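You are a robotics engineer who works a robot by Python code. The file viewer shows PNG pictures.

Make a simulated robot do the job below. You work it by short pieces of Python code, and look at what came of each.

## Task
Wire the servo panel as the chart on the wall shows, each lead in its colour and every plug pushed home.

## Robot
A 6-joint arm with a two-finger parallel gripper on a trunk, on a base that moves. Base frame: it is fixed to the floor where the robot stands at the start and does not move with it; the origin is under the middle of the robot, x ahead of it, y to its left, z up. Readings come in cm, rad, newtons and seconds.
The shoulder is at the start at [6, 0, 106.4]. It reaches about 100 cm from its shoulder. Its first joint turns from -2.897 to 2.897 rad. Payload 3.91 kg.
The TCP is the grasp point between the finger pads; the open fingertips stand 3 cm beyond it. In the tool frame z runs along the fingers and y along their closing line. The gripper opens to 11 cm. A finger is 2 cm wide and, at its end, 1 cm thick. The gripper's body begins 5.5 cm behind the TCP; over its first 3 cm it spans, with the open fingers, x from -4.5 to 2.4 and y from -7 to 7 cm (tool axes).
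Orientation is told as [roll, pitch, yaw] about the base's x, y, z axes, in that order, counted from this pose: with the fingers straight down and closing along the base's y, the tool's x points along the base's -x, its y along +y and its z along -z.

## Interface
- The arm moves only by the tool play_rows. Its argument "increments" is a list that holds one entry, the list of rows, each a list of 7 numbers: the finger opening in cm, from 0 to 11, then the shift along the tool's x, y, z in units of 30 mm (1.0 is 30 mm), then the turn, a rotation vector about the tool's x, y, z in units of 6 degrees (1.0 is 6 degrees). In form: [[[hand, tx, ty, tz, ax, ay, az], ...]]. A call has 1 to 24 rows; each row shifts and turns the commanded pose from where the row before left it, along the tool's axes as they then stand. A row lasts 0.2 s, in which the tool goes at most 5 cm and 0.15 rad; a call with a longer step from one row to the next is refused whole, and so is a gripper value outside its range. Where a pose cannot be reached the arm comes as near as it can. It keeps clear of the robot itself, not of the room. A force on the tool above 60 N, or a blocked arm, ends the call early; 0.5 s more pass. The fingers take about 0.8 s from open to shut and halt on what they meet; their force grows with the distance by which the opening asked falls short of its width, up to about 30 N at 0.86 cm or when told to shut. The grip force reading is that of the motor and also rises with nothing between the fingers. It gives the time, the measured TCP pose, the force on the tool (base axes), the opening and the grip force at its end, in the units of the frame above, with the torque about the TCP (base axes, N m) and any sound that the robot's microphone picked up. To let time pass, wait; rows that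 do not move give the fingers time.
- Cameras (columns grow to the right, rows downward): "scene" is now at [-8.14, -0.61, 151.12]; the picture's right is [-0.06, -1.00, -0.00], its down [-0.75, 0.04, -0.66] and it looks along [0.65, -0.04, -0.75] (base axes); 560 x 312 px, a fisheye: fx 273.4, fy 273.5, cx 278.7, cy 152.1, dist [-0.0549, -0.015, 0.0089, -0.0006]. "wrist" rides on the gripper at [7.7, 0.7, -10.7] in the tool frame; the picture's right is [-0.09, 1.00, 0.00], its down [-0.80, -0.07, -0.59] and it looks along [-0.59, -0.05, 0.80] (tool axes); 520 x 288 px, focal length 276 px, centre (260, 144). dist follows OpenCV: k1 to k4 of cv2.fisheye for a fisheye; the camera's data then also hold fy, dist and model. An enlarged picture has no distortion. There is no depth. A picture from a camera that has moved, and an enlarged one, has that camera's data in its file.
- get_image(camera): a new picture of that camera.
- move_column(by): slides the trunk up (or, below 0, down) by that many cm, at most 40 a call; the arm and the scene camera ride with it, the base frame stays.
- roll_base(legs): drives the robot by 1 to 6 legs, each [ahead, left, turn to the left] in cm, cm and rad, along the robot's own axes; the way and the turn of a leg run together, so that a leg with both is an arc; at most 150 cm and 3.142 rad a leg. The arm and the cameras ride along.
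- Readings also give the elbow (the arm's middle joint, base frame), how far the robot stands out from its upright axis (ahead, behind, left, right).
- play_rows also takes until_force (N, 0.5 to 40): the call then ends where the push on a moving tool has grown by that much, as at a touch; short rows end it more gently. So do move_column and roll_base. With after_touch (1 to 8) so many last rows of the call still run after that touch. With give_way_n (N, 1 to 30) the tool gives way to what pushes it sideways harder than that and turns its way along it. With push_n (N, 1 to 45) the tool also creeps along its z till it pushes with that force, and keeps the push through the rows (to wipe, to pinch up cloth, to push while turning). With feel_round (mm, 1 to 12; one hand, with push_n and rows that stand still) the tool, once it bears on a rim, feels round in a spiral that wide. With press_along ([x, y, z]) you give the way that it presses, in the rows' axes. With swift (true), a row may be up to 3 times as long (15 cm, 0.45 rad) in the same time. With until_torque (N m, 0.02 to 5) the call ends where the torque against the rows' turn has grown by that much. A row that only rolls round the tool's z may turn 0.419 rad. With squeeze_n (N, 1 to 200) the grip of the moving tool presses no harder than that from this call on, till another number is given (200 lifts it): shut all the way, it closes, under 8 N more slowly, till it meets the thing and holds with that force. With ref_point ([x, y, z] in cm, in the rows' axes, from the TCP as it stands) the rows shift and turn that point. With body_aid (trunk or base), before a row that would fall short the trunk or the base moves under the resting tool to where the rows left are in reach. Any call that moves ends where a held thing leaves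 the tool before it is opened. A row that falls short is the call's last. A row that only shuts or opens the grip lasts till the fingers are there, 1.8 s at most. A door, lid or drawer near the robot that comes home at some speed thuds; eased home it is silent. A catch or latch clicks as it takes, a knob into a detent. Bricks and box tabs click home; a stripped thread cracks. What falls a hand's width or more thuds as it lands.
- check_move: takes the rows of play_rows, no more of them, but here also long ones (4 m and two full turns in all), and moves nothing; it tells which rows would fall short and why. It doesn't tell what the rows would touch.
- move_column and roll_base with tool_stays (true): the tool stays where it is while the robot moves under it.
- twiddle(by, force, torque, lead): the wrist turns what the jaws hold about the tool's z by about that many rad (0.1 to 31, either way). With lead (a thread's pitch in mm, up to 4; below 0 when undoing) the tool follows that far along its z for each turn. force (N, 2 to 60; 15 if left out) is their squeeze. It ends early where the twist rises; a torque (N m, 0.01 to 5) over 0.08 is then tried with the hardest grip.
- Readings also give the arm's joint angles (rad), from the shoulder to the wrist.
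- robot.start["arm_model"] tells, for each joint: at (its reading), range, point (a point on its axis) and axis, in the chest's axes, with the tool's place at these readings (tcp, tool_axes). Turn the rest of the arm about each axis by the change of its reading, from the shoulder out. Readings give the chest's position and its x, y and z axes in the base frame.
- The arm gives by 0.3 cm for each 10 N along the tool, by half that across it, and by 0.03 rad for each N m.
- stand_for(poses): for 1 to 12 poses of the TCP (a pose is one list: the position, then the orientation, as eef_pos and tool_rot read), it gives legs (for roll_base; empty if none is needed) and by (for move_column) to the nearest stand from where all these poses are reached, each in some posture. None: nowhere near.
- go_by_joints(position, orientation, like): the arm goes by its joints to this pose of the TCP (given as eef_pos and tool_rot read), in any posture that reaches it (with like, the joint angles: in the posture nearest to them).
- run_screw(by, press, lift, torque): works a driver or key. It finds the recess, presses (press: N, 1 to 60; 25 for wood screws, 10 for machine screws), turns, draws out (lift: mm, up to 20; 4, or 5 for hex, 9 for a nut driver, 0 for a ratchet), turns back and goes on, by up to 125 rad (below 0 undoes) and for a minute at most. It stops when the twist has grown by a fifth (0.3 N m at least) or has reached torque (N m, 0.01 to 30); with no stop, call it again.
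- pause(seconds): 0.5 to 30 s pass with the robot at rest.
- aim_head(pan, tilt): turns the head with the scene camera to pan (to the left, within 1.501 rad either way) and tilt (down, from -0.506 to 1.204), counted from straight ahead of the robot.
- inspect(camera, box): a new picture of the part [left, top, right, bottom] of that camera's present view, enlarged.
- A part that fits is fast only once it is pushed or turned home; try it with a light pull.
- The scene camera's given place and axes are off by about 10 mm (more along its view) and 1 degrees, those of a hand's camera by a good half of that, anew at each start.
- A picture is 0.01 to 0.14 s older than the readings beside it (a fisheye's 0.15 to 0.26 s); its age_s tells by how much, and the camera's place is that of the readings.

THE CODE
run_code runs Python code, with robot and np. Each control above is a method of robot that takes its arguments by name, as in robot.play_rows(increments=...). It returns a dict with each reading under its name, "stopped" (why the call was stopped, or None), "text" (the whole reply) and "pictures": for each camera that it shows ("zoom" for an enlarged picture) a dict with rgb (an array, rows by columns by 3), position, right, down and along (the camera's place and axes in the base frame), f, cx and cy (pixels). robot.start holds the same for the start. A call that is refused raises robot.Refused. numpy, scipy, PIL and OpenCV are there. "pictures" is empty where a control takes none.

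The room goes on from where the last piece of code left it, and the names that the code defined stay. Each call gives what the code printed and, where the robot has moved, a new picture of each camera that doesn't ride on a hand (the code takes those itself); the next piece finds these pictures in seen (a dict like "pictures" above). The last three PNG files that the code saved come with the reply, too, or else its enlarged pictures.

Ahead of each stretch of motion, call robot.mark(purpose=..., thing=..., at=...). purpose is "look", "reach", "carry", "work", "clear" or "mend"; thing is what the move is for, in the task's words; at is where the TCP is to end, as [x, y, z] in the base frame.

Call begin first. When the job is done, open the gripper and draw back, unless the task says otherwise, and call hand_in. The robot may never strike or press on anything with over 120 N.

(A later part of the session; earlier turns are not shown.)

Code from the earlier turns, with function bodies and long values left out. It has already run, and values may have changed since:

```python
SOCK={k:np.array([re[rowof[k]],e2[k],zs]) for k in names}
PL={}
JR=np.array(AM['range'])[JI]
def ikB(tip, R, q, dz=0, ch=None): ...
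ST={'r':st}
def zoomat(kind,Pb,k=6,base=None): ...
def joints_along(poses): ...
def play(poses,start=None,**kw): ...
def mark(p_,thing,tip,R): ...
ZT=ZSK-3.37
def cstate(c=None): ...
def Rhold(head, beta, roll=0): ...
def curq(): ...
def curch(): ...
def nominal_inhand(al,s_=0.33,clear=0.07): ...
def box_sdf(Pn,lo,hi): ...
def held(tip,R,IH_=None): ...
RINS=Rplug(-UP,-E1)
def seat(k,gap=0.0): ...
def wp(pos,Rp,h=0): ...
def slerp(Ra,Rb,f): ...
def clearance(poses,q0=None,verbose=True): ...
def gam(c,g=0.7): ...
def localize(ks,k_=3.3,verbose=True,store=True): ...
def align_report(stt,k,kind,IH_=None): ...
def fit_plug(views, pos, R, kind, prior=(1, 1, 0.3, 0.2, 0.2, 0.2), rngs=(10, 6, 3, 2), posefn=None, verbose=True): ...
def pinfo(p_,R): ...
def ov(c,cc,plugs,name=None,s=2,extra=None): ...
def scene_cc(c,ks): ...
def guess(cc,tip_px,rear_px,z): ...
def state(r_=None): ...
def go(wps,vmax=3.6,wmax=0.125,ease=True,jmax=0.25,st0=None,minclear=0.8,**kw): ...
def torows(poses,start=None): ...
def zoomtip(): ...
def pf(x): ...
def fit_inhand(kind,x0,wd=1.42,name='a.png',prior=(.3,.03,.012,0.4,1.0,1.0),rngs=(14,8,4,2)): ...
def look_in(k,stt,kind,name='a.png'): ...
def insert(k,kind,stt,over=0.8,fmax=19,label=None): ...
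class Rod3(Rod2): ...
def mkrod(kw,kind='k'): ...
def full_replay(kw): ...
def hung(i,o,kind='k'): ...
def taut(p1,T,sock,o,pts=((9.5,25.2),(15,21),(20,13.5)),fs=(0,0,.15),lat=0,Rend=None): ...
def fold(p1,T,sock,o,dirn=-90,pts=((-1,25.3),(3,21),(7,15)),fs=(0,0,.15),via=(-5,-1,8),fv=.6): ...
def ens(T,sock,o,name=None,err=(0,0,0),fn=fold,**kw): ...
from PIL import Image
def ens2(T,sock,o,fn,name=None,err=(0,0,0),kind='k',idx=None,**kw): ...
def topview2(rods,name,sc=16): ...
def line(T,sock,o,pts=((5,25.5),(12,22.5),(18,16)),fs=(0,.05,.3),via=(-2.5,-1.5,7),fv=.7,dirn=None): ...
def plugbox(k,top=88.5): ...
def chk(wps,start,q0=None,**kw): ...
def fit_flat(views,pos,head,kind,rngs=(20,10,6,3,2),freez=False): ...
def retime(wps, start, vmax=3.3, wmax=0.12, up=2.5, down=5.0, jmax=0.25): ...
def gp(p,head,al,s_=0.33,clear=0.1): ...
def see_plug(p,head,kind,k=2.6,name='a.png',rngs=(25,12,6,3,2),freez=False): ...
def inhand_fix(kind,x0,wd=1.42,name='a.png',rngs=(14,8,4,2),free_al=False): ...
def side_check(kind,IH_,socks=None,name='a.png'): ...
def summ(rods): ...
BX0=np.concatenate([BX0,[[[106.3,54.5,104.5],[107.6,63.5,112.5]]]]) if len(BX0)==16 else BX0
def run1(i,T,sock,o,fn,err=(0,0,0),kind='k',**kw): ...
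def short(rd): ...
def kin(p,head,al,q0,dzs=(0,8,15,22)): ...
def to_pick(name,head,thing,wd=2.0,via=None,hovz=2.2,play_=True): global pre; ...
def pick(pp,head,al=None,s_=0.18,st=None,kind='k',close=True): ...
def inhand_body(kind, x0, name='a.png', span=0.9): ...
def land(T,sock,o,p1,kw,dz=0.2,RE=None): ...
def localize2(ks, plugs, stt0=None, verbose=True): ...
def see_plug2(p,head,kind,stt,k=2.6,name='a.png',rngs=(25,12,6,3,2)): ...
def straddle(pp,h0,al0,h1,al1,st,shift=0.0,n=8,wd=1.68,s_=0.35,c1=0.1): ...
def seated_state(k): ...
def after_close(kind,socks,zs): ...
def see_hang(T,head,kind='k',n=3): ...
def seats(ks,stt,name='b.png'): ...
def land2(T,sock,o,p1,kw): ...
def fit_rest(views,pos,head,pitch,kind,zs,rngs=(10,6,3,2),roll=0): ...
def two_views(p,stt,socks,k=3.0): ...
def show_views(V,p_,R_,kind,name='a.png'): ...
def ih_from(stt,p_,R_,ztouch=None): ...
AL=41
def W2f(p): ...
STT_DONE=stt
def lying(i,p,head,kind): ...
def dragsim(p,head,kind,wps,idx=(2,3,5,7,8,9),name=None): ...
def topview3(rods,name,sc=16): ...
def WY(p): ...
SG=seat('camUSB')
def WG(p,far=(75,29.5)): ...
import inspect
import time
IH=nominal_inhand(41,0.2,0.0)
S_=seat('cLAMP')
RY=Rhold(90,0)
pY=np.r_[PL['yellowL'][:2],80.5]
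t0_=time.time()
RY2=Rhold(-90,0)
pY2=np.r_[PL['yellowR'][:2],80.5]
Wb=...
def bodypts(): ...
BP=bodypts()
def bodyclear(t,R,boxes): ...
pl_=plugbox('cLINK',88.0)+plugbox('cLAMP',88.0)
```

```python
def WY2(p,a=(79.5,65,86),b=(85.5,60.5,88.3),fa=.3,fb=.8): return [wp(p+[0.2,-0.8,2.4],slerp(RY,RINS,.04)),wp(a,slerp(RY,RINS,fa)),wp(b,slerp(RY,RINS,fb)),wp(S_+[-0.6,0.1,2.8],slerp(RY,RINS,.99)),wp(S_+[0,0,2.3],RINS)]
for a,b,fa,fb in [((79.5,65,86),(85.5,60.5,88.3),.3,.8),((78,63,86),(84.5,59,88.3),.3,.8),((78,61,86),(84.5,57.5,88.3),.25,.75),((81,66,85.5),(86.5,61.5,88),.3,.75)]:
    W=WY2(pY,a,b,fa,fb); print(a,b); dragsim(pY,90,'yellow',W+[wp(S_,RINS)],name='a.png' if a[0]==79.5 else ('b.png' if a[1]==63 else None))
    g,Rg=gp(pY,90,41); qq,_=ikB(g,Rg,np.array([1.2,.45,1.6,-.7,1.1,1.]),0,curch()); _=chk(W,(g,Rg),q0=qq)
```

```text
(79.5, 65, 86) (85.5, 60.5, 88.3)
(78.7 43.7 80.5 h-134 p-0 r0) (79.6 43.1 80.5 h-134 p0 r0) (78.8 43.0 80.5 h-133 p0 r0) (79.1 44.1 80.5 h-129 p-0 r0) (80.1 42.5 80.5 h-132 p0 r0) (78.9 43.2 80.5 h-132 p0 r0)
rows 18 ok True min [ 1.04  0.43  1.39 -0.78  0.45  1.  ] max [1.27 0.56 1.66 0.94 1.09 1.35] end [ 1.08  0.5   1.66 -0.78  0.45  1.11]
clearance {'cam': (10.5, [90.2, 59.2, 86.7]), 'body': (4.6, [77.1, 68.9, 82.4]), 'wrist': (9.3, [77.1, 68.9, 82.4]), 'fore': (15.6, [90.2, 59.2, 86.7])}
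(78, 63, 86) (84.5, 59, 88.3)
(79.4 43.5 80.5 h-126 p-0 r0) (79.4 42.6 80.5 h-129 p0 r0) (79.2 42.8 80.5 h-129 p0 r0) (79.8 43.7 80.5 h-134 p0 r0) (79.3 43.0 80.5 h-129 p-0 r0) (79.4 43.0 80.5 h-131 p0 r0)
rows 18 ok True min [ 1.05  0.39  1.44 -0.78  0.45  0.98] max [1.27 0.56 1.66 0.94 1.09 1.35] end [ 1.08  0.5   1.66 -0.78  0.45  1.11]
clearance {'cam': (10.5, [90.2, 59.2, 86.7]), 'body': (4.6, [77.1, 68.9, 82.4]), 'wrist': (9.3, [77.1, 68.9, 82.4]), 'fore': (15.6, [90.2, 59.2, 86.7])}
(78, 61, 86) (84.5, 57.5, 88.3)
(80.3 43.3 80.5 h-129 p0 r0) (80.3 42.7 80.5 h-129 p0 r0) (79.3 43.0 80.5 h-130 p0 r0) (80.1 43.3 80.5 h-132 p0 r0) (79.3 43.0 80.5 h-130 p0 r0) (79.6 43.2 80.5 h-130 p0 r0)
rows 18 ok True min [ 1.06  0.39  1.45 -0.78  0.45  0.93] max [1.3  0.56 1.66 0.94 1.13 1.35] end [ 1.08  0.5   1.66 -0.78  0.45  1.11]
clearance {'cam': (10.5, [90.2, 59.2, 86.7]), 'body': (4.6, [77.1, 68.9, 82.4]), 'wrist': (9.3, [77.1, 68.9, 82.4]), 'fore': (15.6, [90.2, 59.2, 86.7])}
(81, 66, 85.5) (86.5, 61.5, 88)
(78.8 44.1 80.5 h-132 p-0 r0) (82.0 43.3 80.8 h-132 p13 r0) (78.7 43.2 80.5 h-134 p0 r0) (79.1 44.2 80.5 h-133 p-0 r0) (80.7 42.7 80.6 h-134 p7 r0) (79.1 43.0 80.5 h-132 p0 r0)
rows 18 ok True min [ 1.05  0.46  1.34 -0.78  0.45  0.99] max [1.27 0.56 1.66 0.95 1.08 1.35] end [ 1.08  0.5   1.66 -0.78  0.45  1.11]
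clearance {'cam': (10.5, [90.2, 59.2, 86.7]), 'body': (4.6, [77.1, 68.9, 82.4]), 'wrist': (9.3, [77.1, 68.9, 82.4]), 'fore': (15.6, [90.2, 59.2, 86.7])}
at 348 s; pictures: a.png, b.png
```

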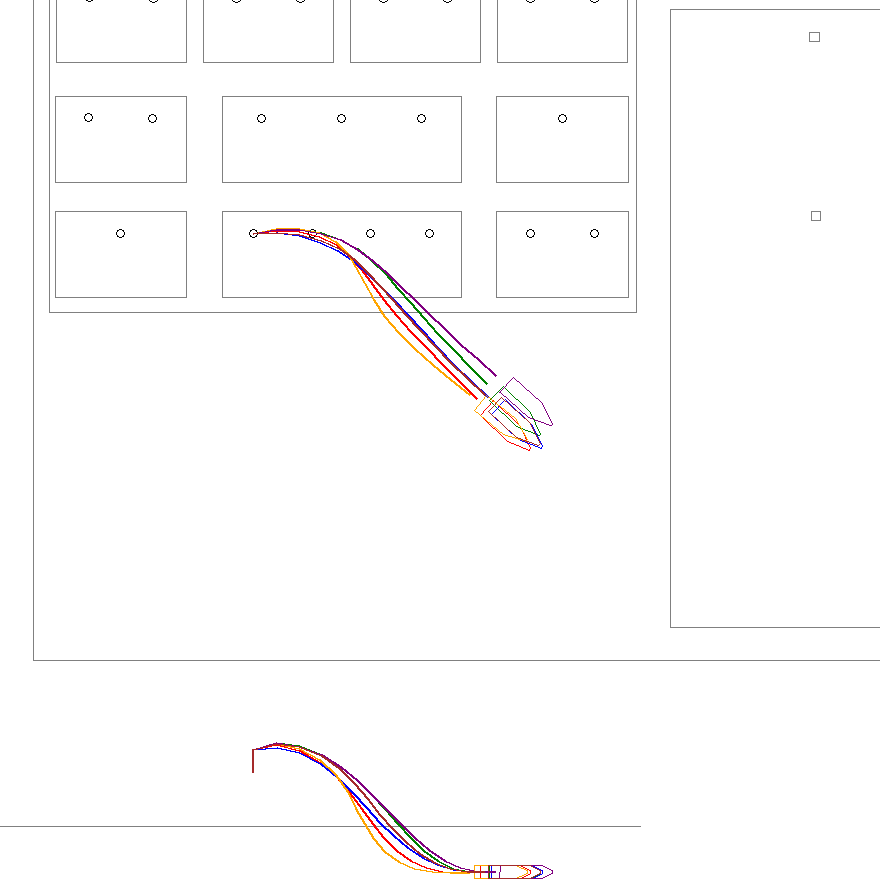

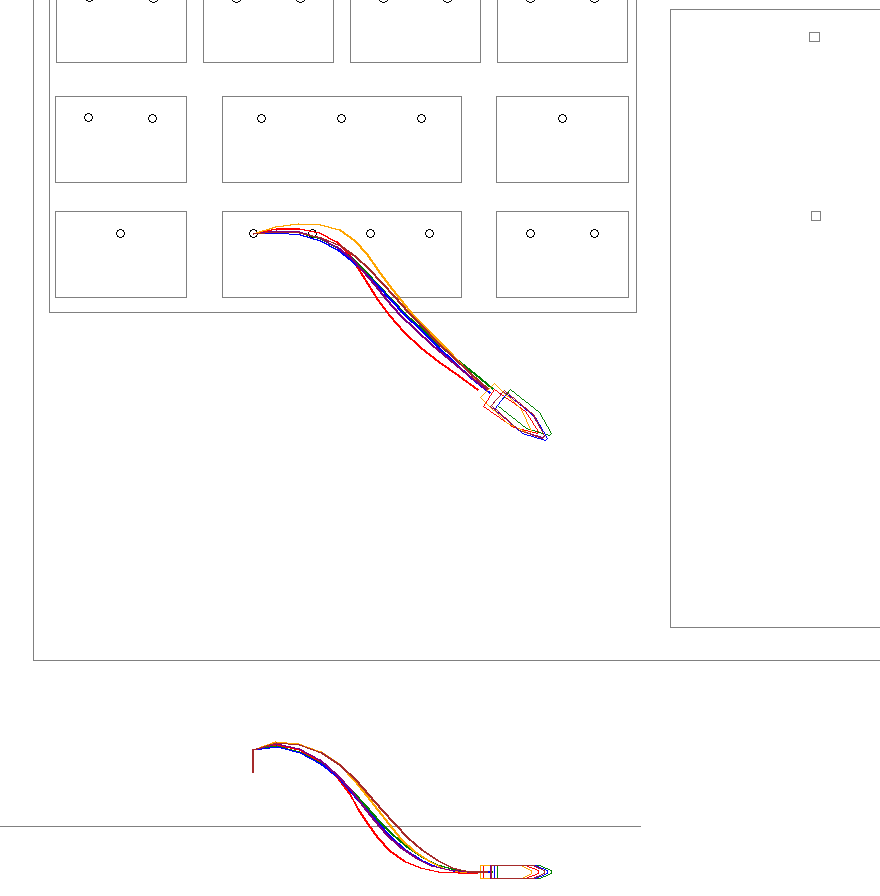

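```python
def WY3(p,a0,a,b,fa=.3,fb=.8): return [wp(p+a0,slerp(RY,RINS,.04)),wp(a,slerp(RY,RINS,fa)),wp(b,slerp(RY,RINS,fb)),wp(S_+[-0.6,0.2,2.9],slerp(RY,RINS,.99)),wp(S_+[0,0,2.3],RINS)]
for i,(a0,a,b,fa,fb) in enumerate([((0,0.8,2.6),(79,69.5,87),(85.5,63,88.8),.25,.75),((-0.3,1.5,2.6),(78,70.5,87.5),(85,63.5,89),.25,.75),((-.5,0.3,2.6),(77,68,88.5),(84.5,62,89.5),.3,.75)]):
    W=WY3(pY,a0,a,b,fa,fb); print(a,b); dragsim(pY,90,'yellow',W+[wp(S_,RINS)],name='abc'[i]+'.png')
```

```text
(79, 69.5, 87) (85.5, 63, 88.8)
(78.0 46.0 80.5 h-136 p-0 r0) (79.1 46.0 80.6 h-153 p6 r0) (78.4 45.4 80.5 h-144 p0 r0) (78.2 46.2 80.5 h-151 p0 r0) (78.7 46.2 80.5 h-144 p0 r0) (78.6 45.2 80.5 h-144 p0 r0)
(78, 70.5, 87.5) (85, 63.5, 89)
(77.3 47.0 80.5 h-141 p-0 r0) (78.8 47.0 80.5 h-140 p0 r0) (78.3 46.5 80.5 h-144 p0 r0) (78.3 47.3 80.5 h-148 p0 r0) (78.9 47.1 80.6 h-161 p7 r0) (78.6 46.3 80.5 h-146 p0 r0)
(77, 68, 88.5) (84.5, 62, 89.5)
(77.7 45.2 80.5 h-142 p-0 r0) (78.4 45.1 80.5 h-145 p0 r0) (78.2 44.4 80.5 h-137 p0 r0) (78.0 45.3 80.5 h-138 p-0 r0) (78.5 45.1 80.5 h-148 p0 r0) (78.6 44.2 80.5 h-138 p0 r0)
at 348 s; pictures: a.png, b.png, c.png
```

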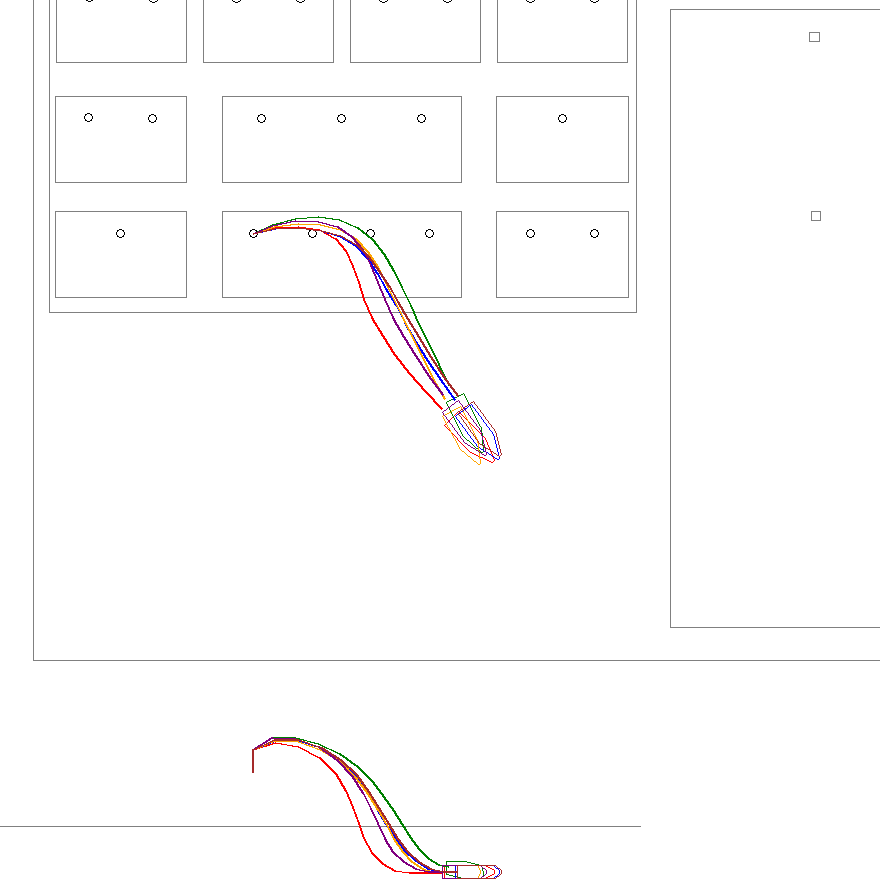

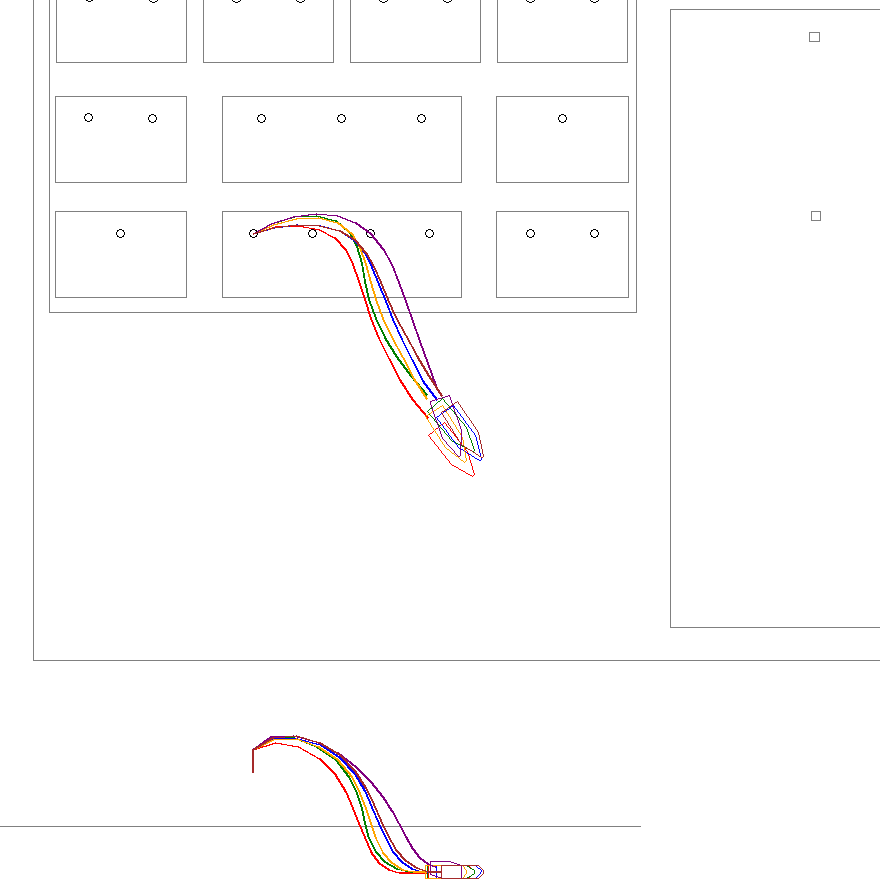

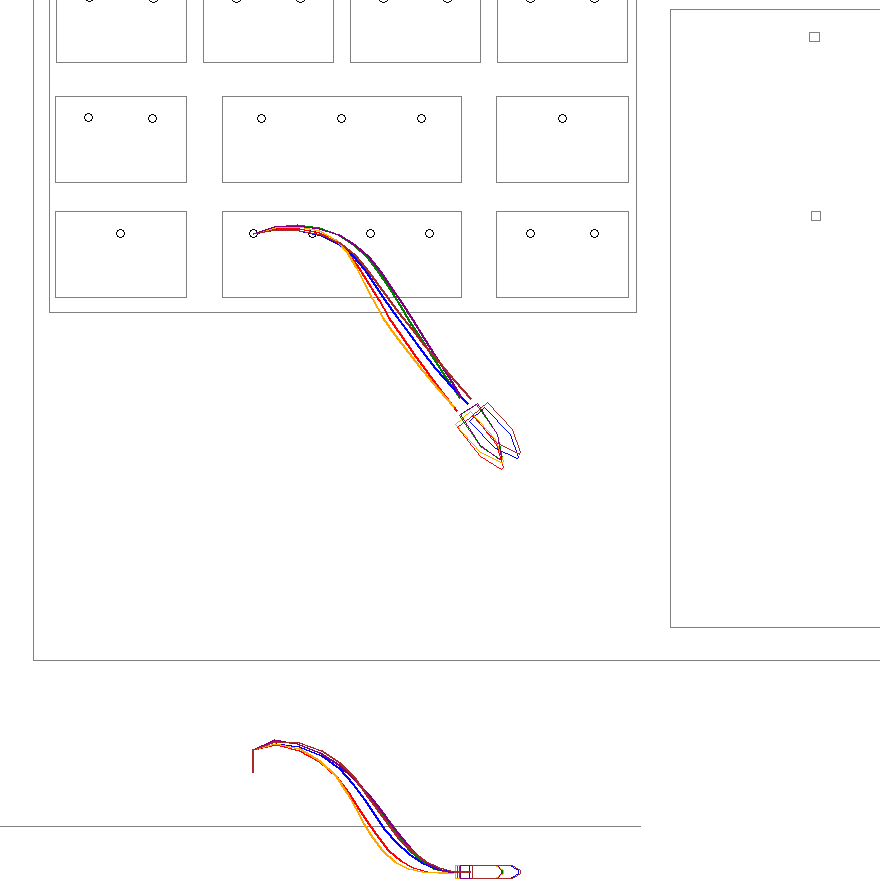

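```python
BX=np.array(BX0)
p=to_pick('yellowL',90,'yellow lead (LAMP IN to CONTROLLER LAMP), first plug',wd=2.5,via=[83,57.5,90])
pp,hh=see_plug(p,90,'yellow',k=3,rngs=(20,10,6,3,2)); print(pp,hh)
```

```text
rows 23 ik ok True limit hit False min [ 1.14  0.35  1.31 -0.75  0.32  0.8 ] max [1.29 0.55 1.73 0.97 1.19 1.42] max step [0.03 0.06 0.06 0.14 0.11 0.09]
clearance {'cam': (8.1, [90.6, 51.9, 84.2]), 'body': (5.0, [77.0, 68.8, 83.0]), 'wrist': (9.6, [77.0, 68.8, 83.0]), 'fore': (13.6, [90.6, 51.9, 84.2])}
t=352.7 tip [77.19 68.95 82.98] z [ 0.004  0.752 -0.659] y [ 1.    -0.001  0.005] F [ 0.1 -0.4 -0.4] w 2.47 gf 0.0 q [1.28 0.55 1.48 0.97 1.06 1.37] stop: None
    ["joints allow a turn about the tool's z of: [1.571, -4.363]"]
    err [0.03 0.15 0.09] [-0.001 -0.008 -0.003]
fit n [86] rms 0.35 pos [76.95 69.37 80.5 ] head 91.4 pitch -0.0 roll 0.0
[76.945 69.372 80.503] 91.42451247002853
at 353 s; pictures: scene, a.png
```

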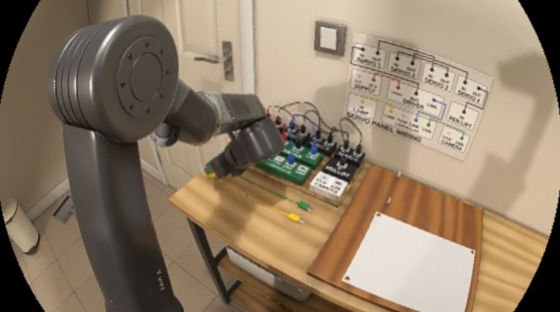

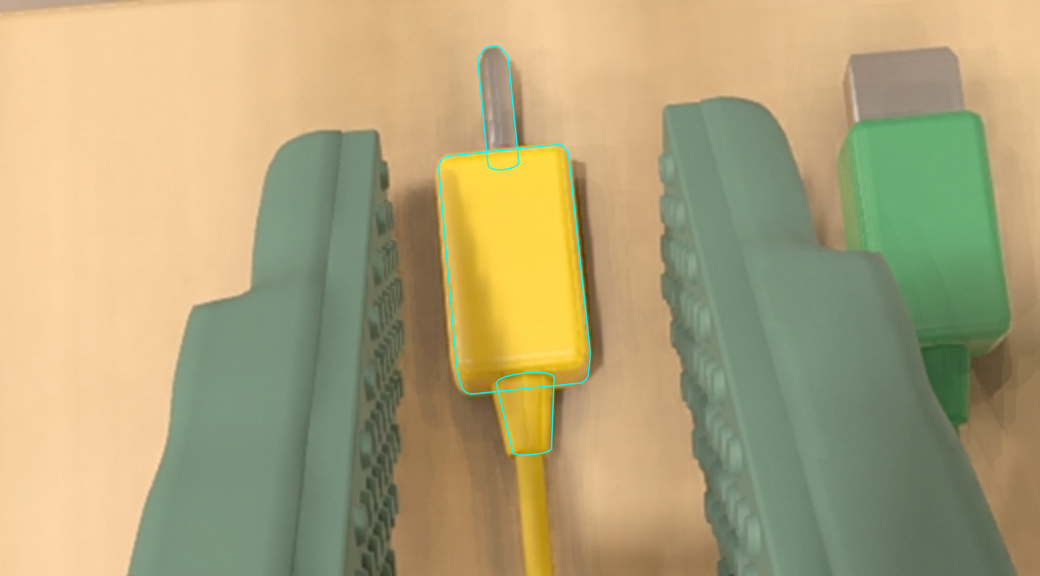

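```python
ok=pick(pp,90.5,s_=0.17,st=cstate(ST['view'][0])); print(ok)
if ok: IH=inhand_body('yellow',nominal_inhand(AL,0.2,0.0))
```

```text
rows 10 ik ok True limit hit False min [1.27 0.55 1.48 0.97 1.03 1.31] max [1.28 0.6  1.49 1.   1.06 1.37] max step [0.   0.01 0.   0.01 0.01 0.01]
clearance {'cam': (13.6, [76.9, 69.5, 80.4]), 'body': (3.7, [76.9, 69.5, 80.5]), 'wrist': (6.9, [76.9, 69.5, 80.4]), 'fore': (14.9, [76.9, 69.5, 80.4])}
t=354.8 tip [76.97 69.3  80.87] z [-0.01   0.755 -0.655] y [ 1.     0.007 -0.007] F [-2.1  0.3  2.8] w 2.46 gf 0.1 q [1.28 0.59 1.49 1.   1.04 1.33] stop: stopped in row 8: the force on the tool changed by as much as was asked; the commanded pose now lies on the row's line, as far along as the tool got
    ["joints allow a turn about the tool's z of: [1.571, -4.189]", "stopped in row 8: the force on the tool changed by as much as was asked; the commanded pose now lies on the row's line, as far along as the tool got"]
    err [-0.03 -0.26  0.41] [ 0.002  0.006 -0.003]
    height over plan 0.05
t=356.0 tip [76.93 69.29 80.87] z [-0.01   0.755 -0.655] y [ 1.     0.007 -0.008] F [ 0.8 -0.2  1.8] w 1.4 gf 29.8 q [1.28 0.59 1.49 1.   1.04 1.33] stop: None
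    ['mean force: [0.59, -0.43, 1.87]', "joints allow a turn about the tool's z of: [1.571, -4.189]"]
True
in hand [-0.25  0.    3.07 41.    0.    0.  ] slid 0.09 score 81 finger corner behind face by 0.51
at 356 s; pictures: scene, a.png
```

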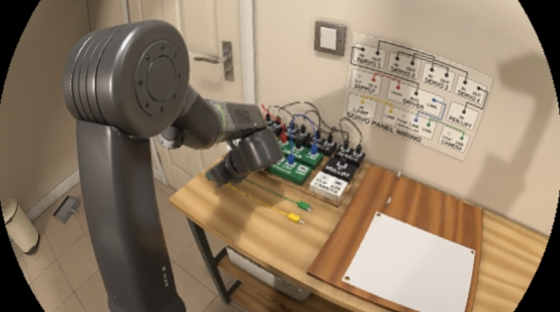

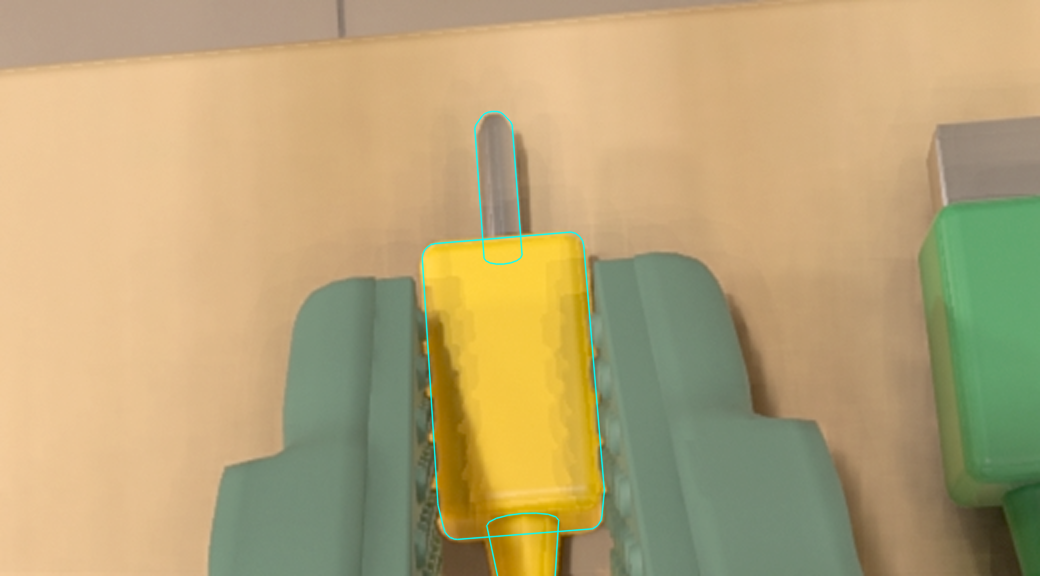

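```python
st=state(); p0,RY=held(*st); S_=seat('cLAMP')
W=WY3(p0,(-0.2,0.0,2.6),(77.6,67.6,88),(84.8,62,89.3),.3,.75)
ps=retime(W,st,vmax=2.6,wmax=0.13,up=2.5,down=4)
assert joints_along(ps); w_=clearance(ps); assert min(v[0] for v in w_.values())>1.2
print(min(bodyclear(t,R,plugbox('cLINK')) for t,R,h in ps))
mark('carry','yellow lead, first plug to CONTROLLER LAMP',*ps[-1][:2]); play(ps,st)
stt=localize(['cLAMP','cSTOP','lampIN','cCAM','5V']); align_report(stt,'cLAMP','yellow'); look_in('cLAMP',stt,'yellow')
z=zoomat('scene',[82,50,82],4); Image.fromarray(z['rgb']).resize((1120,624),Image.LANCZOS).save('b.png')
```

```text
rows 20 ik ok True limit hit False min [ 1.03  0.42  1.39 -0.78  0.45  1.  ] max [1.28 0.59 1.66 1.   1.09 1.39] max step [0.03 0.04 0.05 0.14 0.09 0.05]
clearance {'cam': (10.6, [90.2, 59.2, 86.8]), 'body': (4.1, [76.8, 69.3, 81.3]), 'wrist': (7.9, [76.8, 69.3, 81.3]), 'fore': (15.7, [90.2, 59.2, 86.8])}
7.4
t=360.3 tip [90.31 59.38 86.69] z [ 0.656  0.001 -0.754] y [-0.007  1.    -0.005] F [-0.9  0.2 -0.2] w 1.4 gf 30.0 q [ 1.08  0.5   1.66 -0.79  0.45  1.11] stop: None
    ["joints allow a turn about the tool's z of: [1.92, -4.014]"]
    err [ 0.09  0.17 -0.06] [-0.005  0.     0.009]
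   cLAMP [12.1  2.6] 1.26 
   cSTOP [12.5  2.6] 1.24 
   lampIN [11.5  2.8] 1.27 
   cCAM [12.4  2.3] 1.09 REJ
   5V [8.7 1.7] 1.25 
   shift [-0.059 -0.217 -0.04 ] [-0.4  0.1 -1. ] sd [0.023 0.01  0.014] res [ 0.   0.1 -0.1 -0.   0.1 -0.1 -0.2  0. ]
tip - socket [0.073 0.112 0.768] axis [-0.    -0.005 -1.   ] w [ 0.008 -1.     0.005]
at 361 s; pictures: scene, a.png, b.png
```

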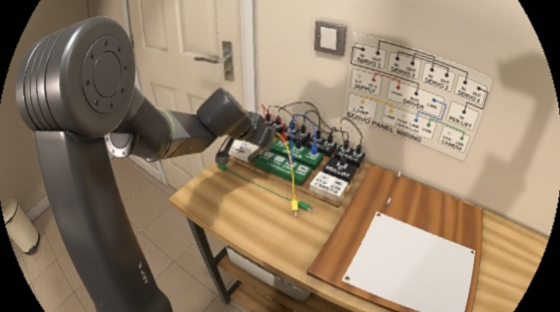

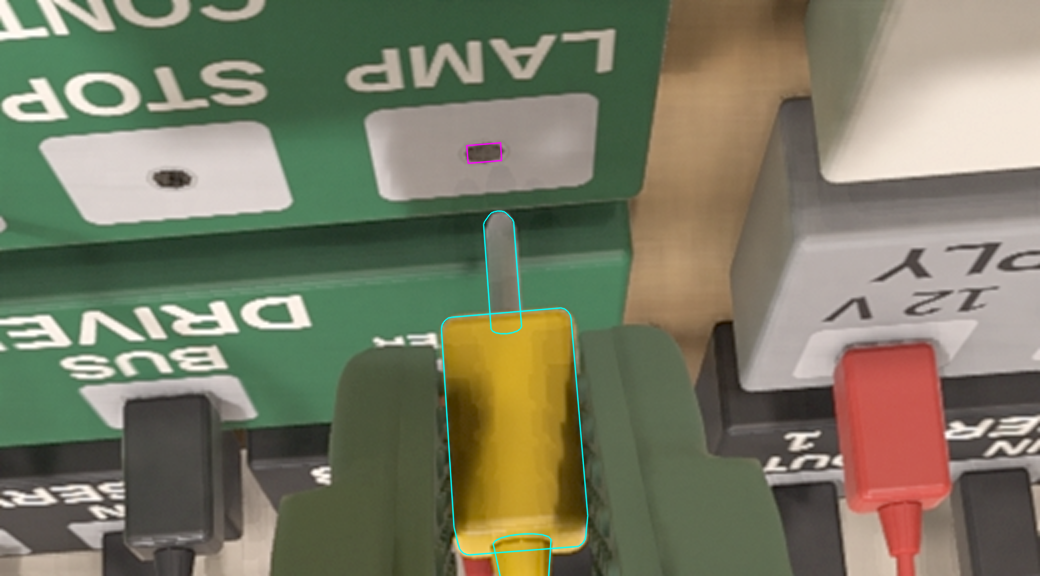

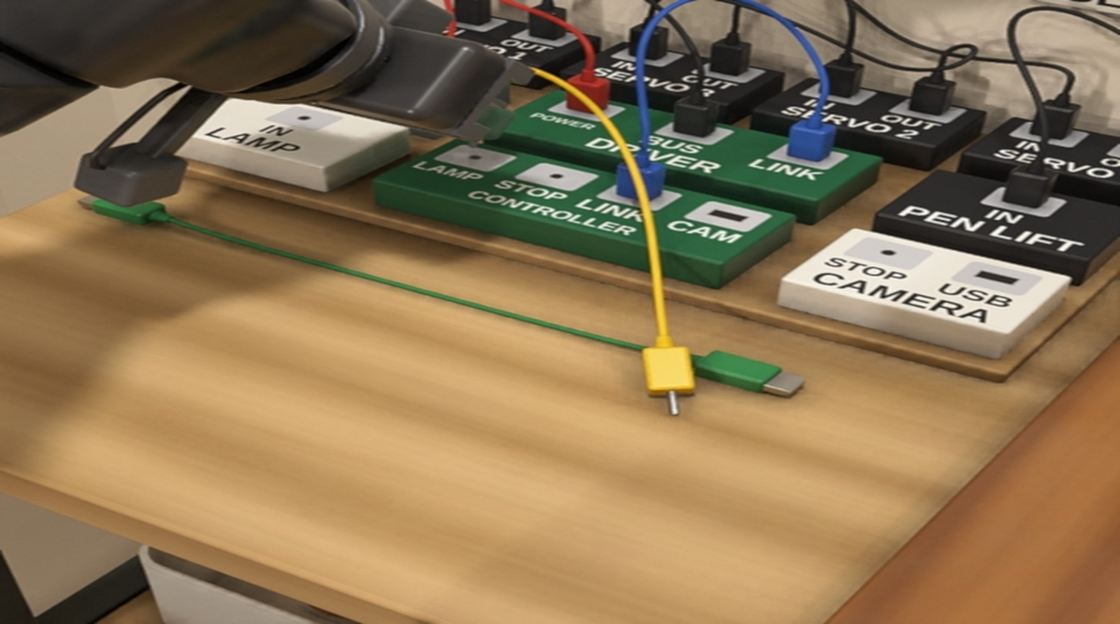

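```python
r_=insert('cLAMP','yellow',stt,label='yellow lead, plug into CONTROLLER LAMP')
stt=localize(['cSTOP','lampIN','5V','cCAM']); align_report(stt,'cLAMP','yellow'); STT_DONE=stt; seats(['cLAMP','cLINK'],stt,'a.png')
z=zoomat('scene',[82,48,82],5); Image.fromarray(z['rgb']).resize((1120,624),Image.LANCZOS).save('b.png')
```

```text
tip - socket [0.073 0.112 0.768] axis [-0.    -0.005 -1.   ] w [ 0.008 -1.     0.005]
t=363.7 tip [90.28 59.14 84.55] z [ 0.658  0.001 -0.753] y [-0.006  1.    -0.004] F [ 0.4  1.7 -0.2] w 1.4 gf 29.8 q [ 1.09  0.53  1.7  -0.9   0.39  1.22] stop: None
    ["joints allow a turn about the tool's z of: [1.745, -4.189]", 'heard: snap']
   cSTOP [3.5 5.3] 1.18 
   lampIN [2.8 4.7] 1.28 
   5V [2.3 2.4] 1.22 
   cCAM [4.1 5.3] 1.03 
   shift [-0.043 -0.052 -0.083] [ 0.7 -1.5 -1. ] sd [0.011 0.01  0.008] res [ 0.  -0.2  0.  -0.2 -0.1  0.4  0.   0.1]
tip - socket [ 0.014 -0.005 -1.428] axis [ 0.001 -0.002 -1.   ] w [ 0.01  -1.     0.002]
at 364 s; pictures: scene, a.png, b.png
```

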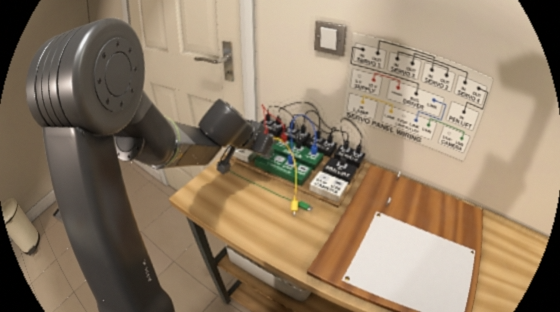

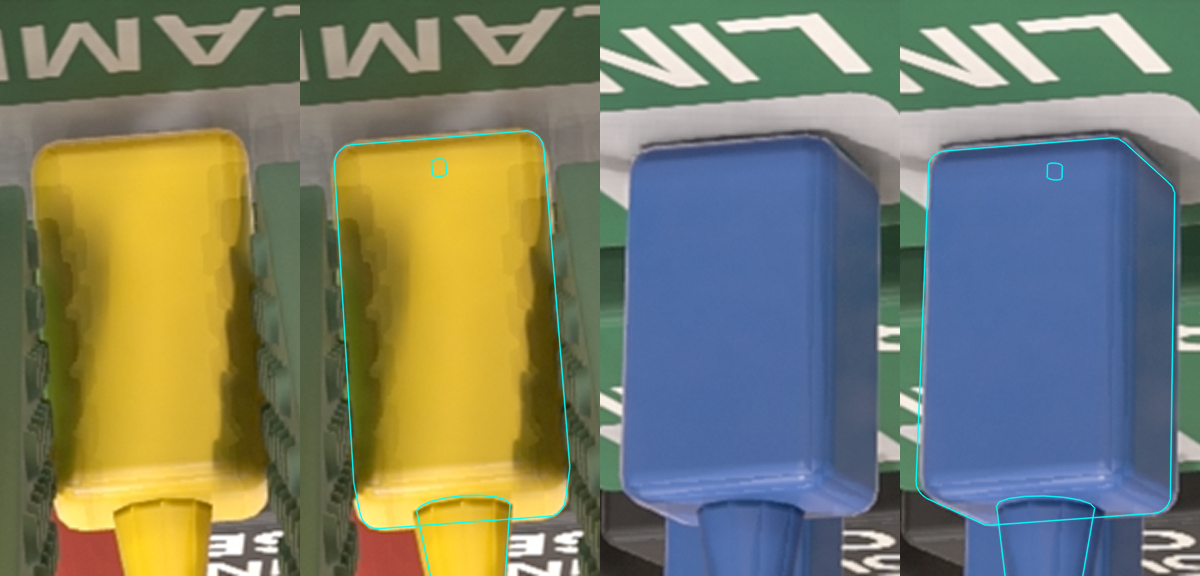

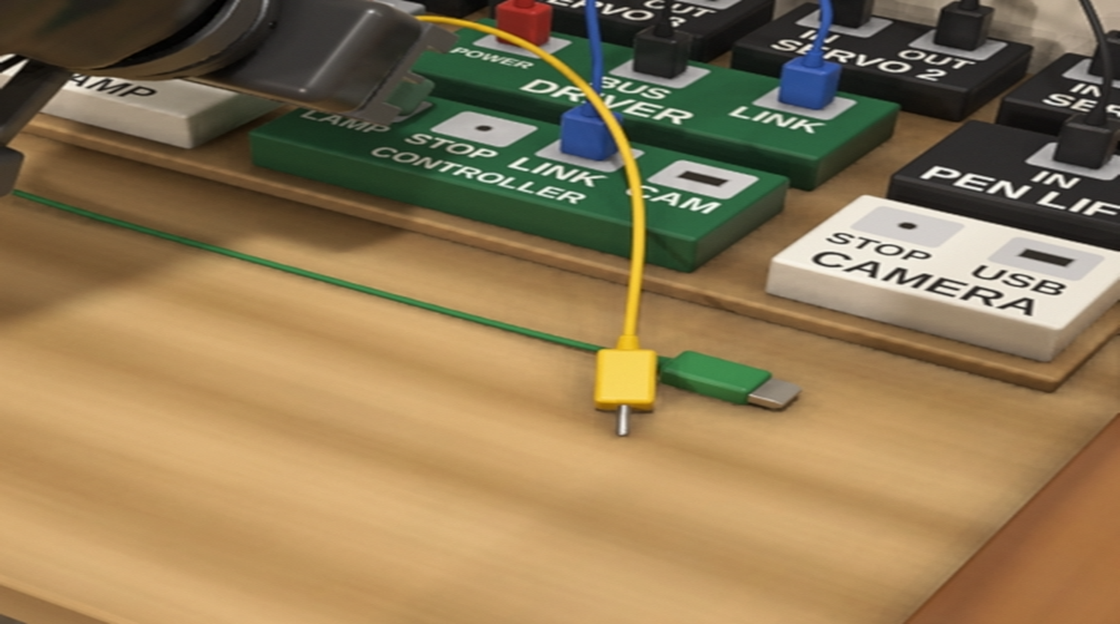

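```python
c=zoomat('scene',[82.5,45,81.5],6); cs=scene_cc(c,['cCAM','camSTOP','camUSB','cSTOP'])
Image.fromarray(c['rgb']).resize((1680,936),Image.LANCZOS).save('b.png')
for h0_,pit in[(-150,10),(-150,25),(-160,20)]:
    p_,R_,an=fit_rest([(c,cs,[],1.0)],[79.5,44,81],h0_,pit,'yellow',ZT,rngs=(20,12,8,5,3,2)); print(p_,np.round(an,1))
pG_=np.r_[PL['greenR'][:2],80.5]
ov(c,cs,[(p_,R_,'yellow'),(pG_,Rhold(-90,0),'usb')],'a.png',3);
```

```text
scene shift [-2.  -0.7] 4
fit n [67] rms 0.24 pos [79.58 44.22 80.95] head -150.6 pitch 23.2 roll -1.1
[79.578 44.224 80.955] [-150.6   23.2   -1.1]
fit n [66] rms 0.23 pos [79.56 44.21 80.99] head -150.5 pitch 25.2 roll -1.1
[79.559 44.214 80.988] [-150.5   25.2   -1.1]
fit n [64] rms 0.17 pos [79.57 44.21 80.97] head -151.5 pitch 22.7 roll 3.8
[79.566 44.213 80.975] [-151.5   22.7    3.8]
at 364 s; pictures: b.png, a.png
```

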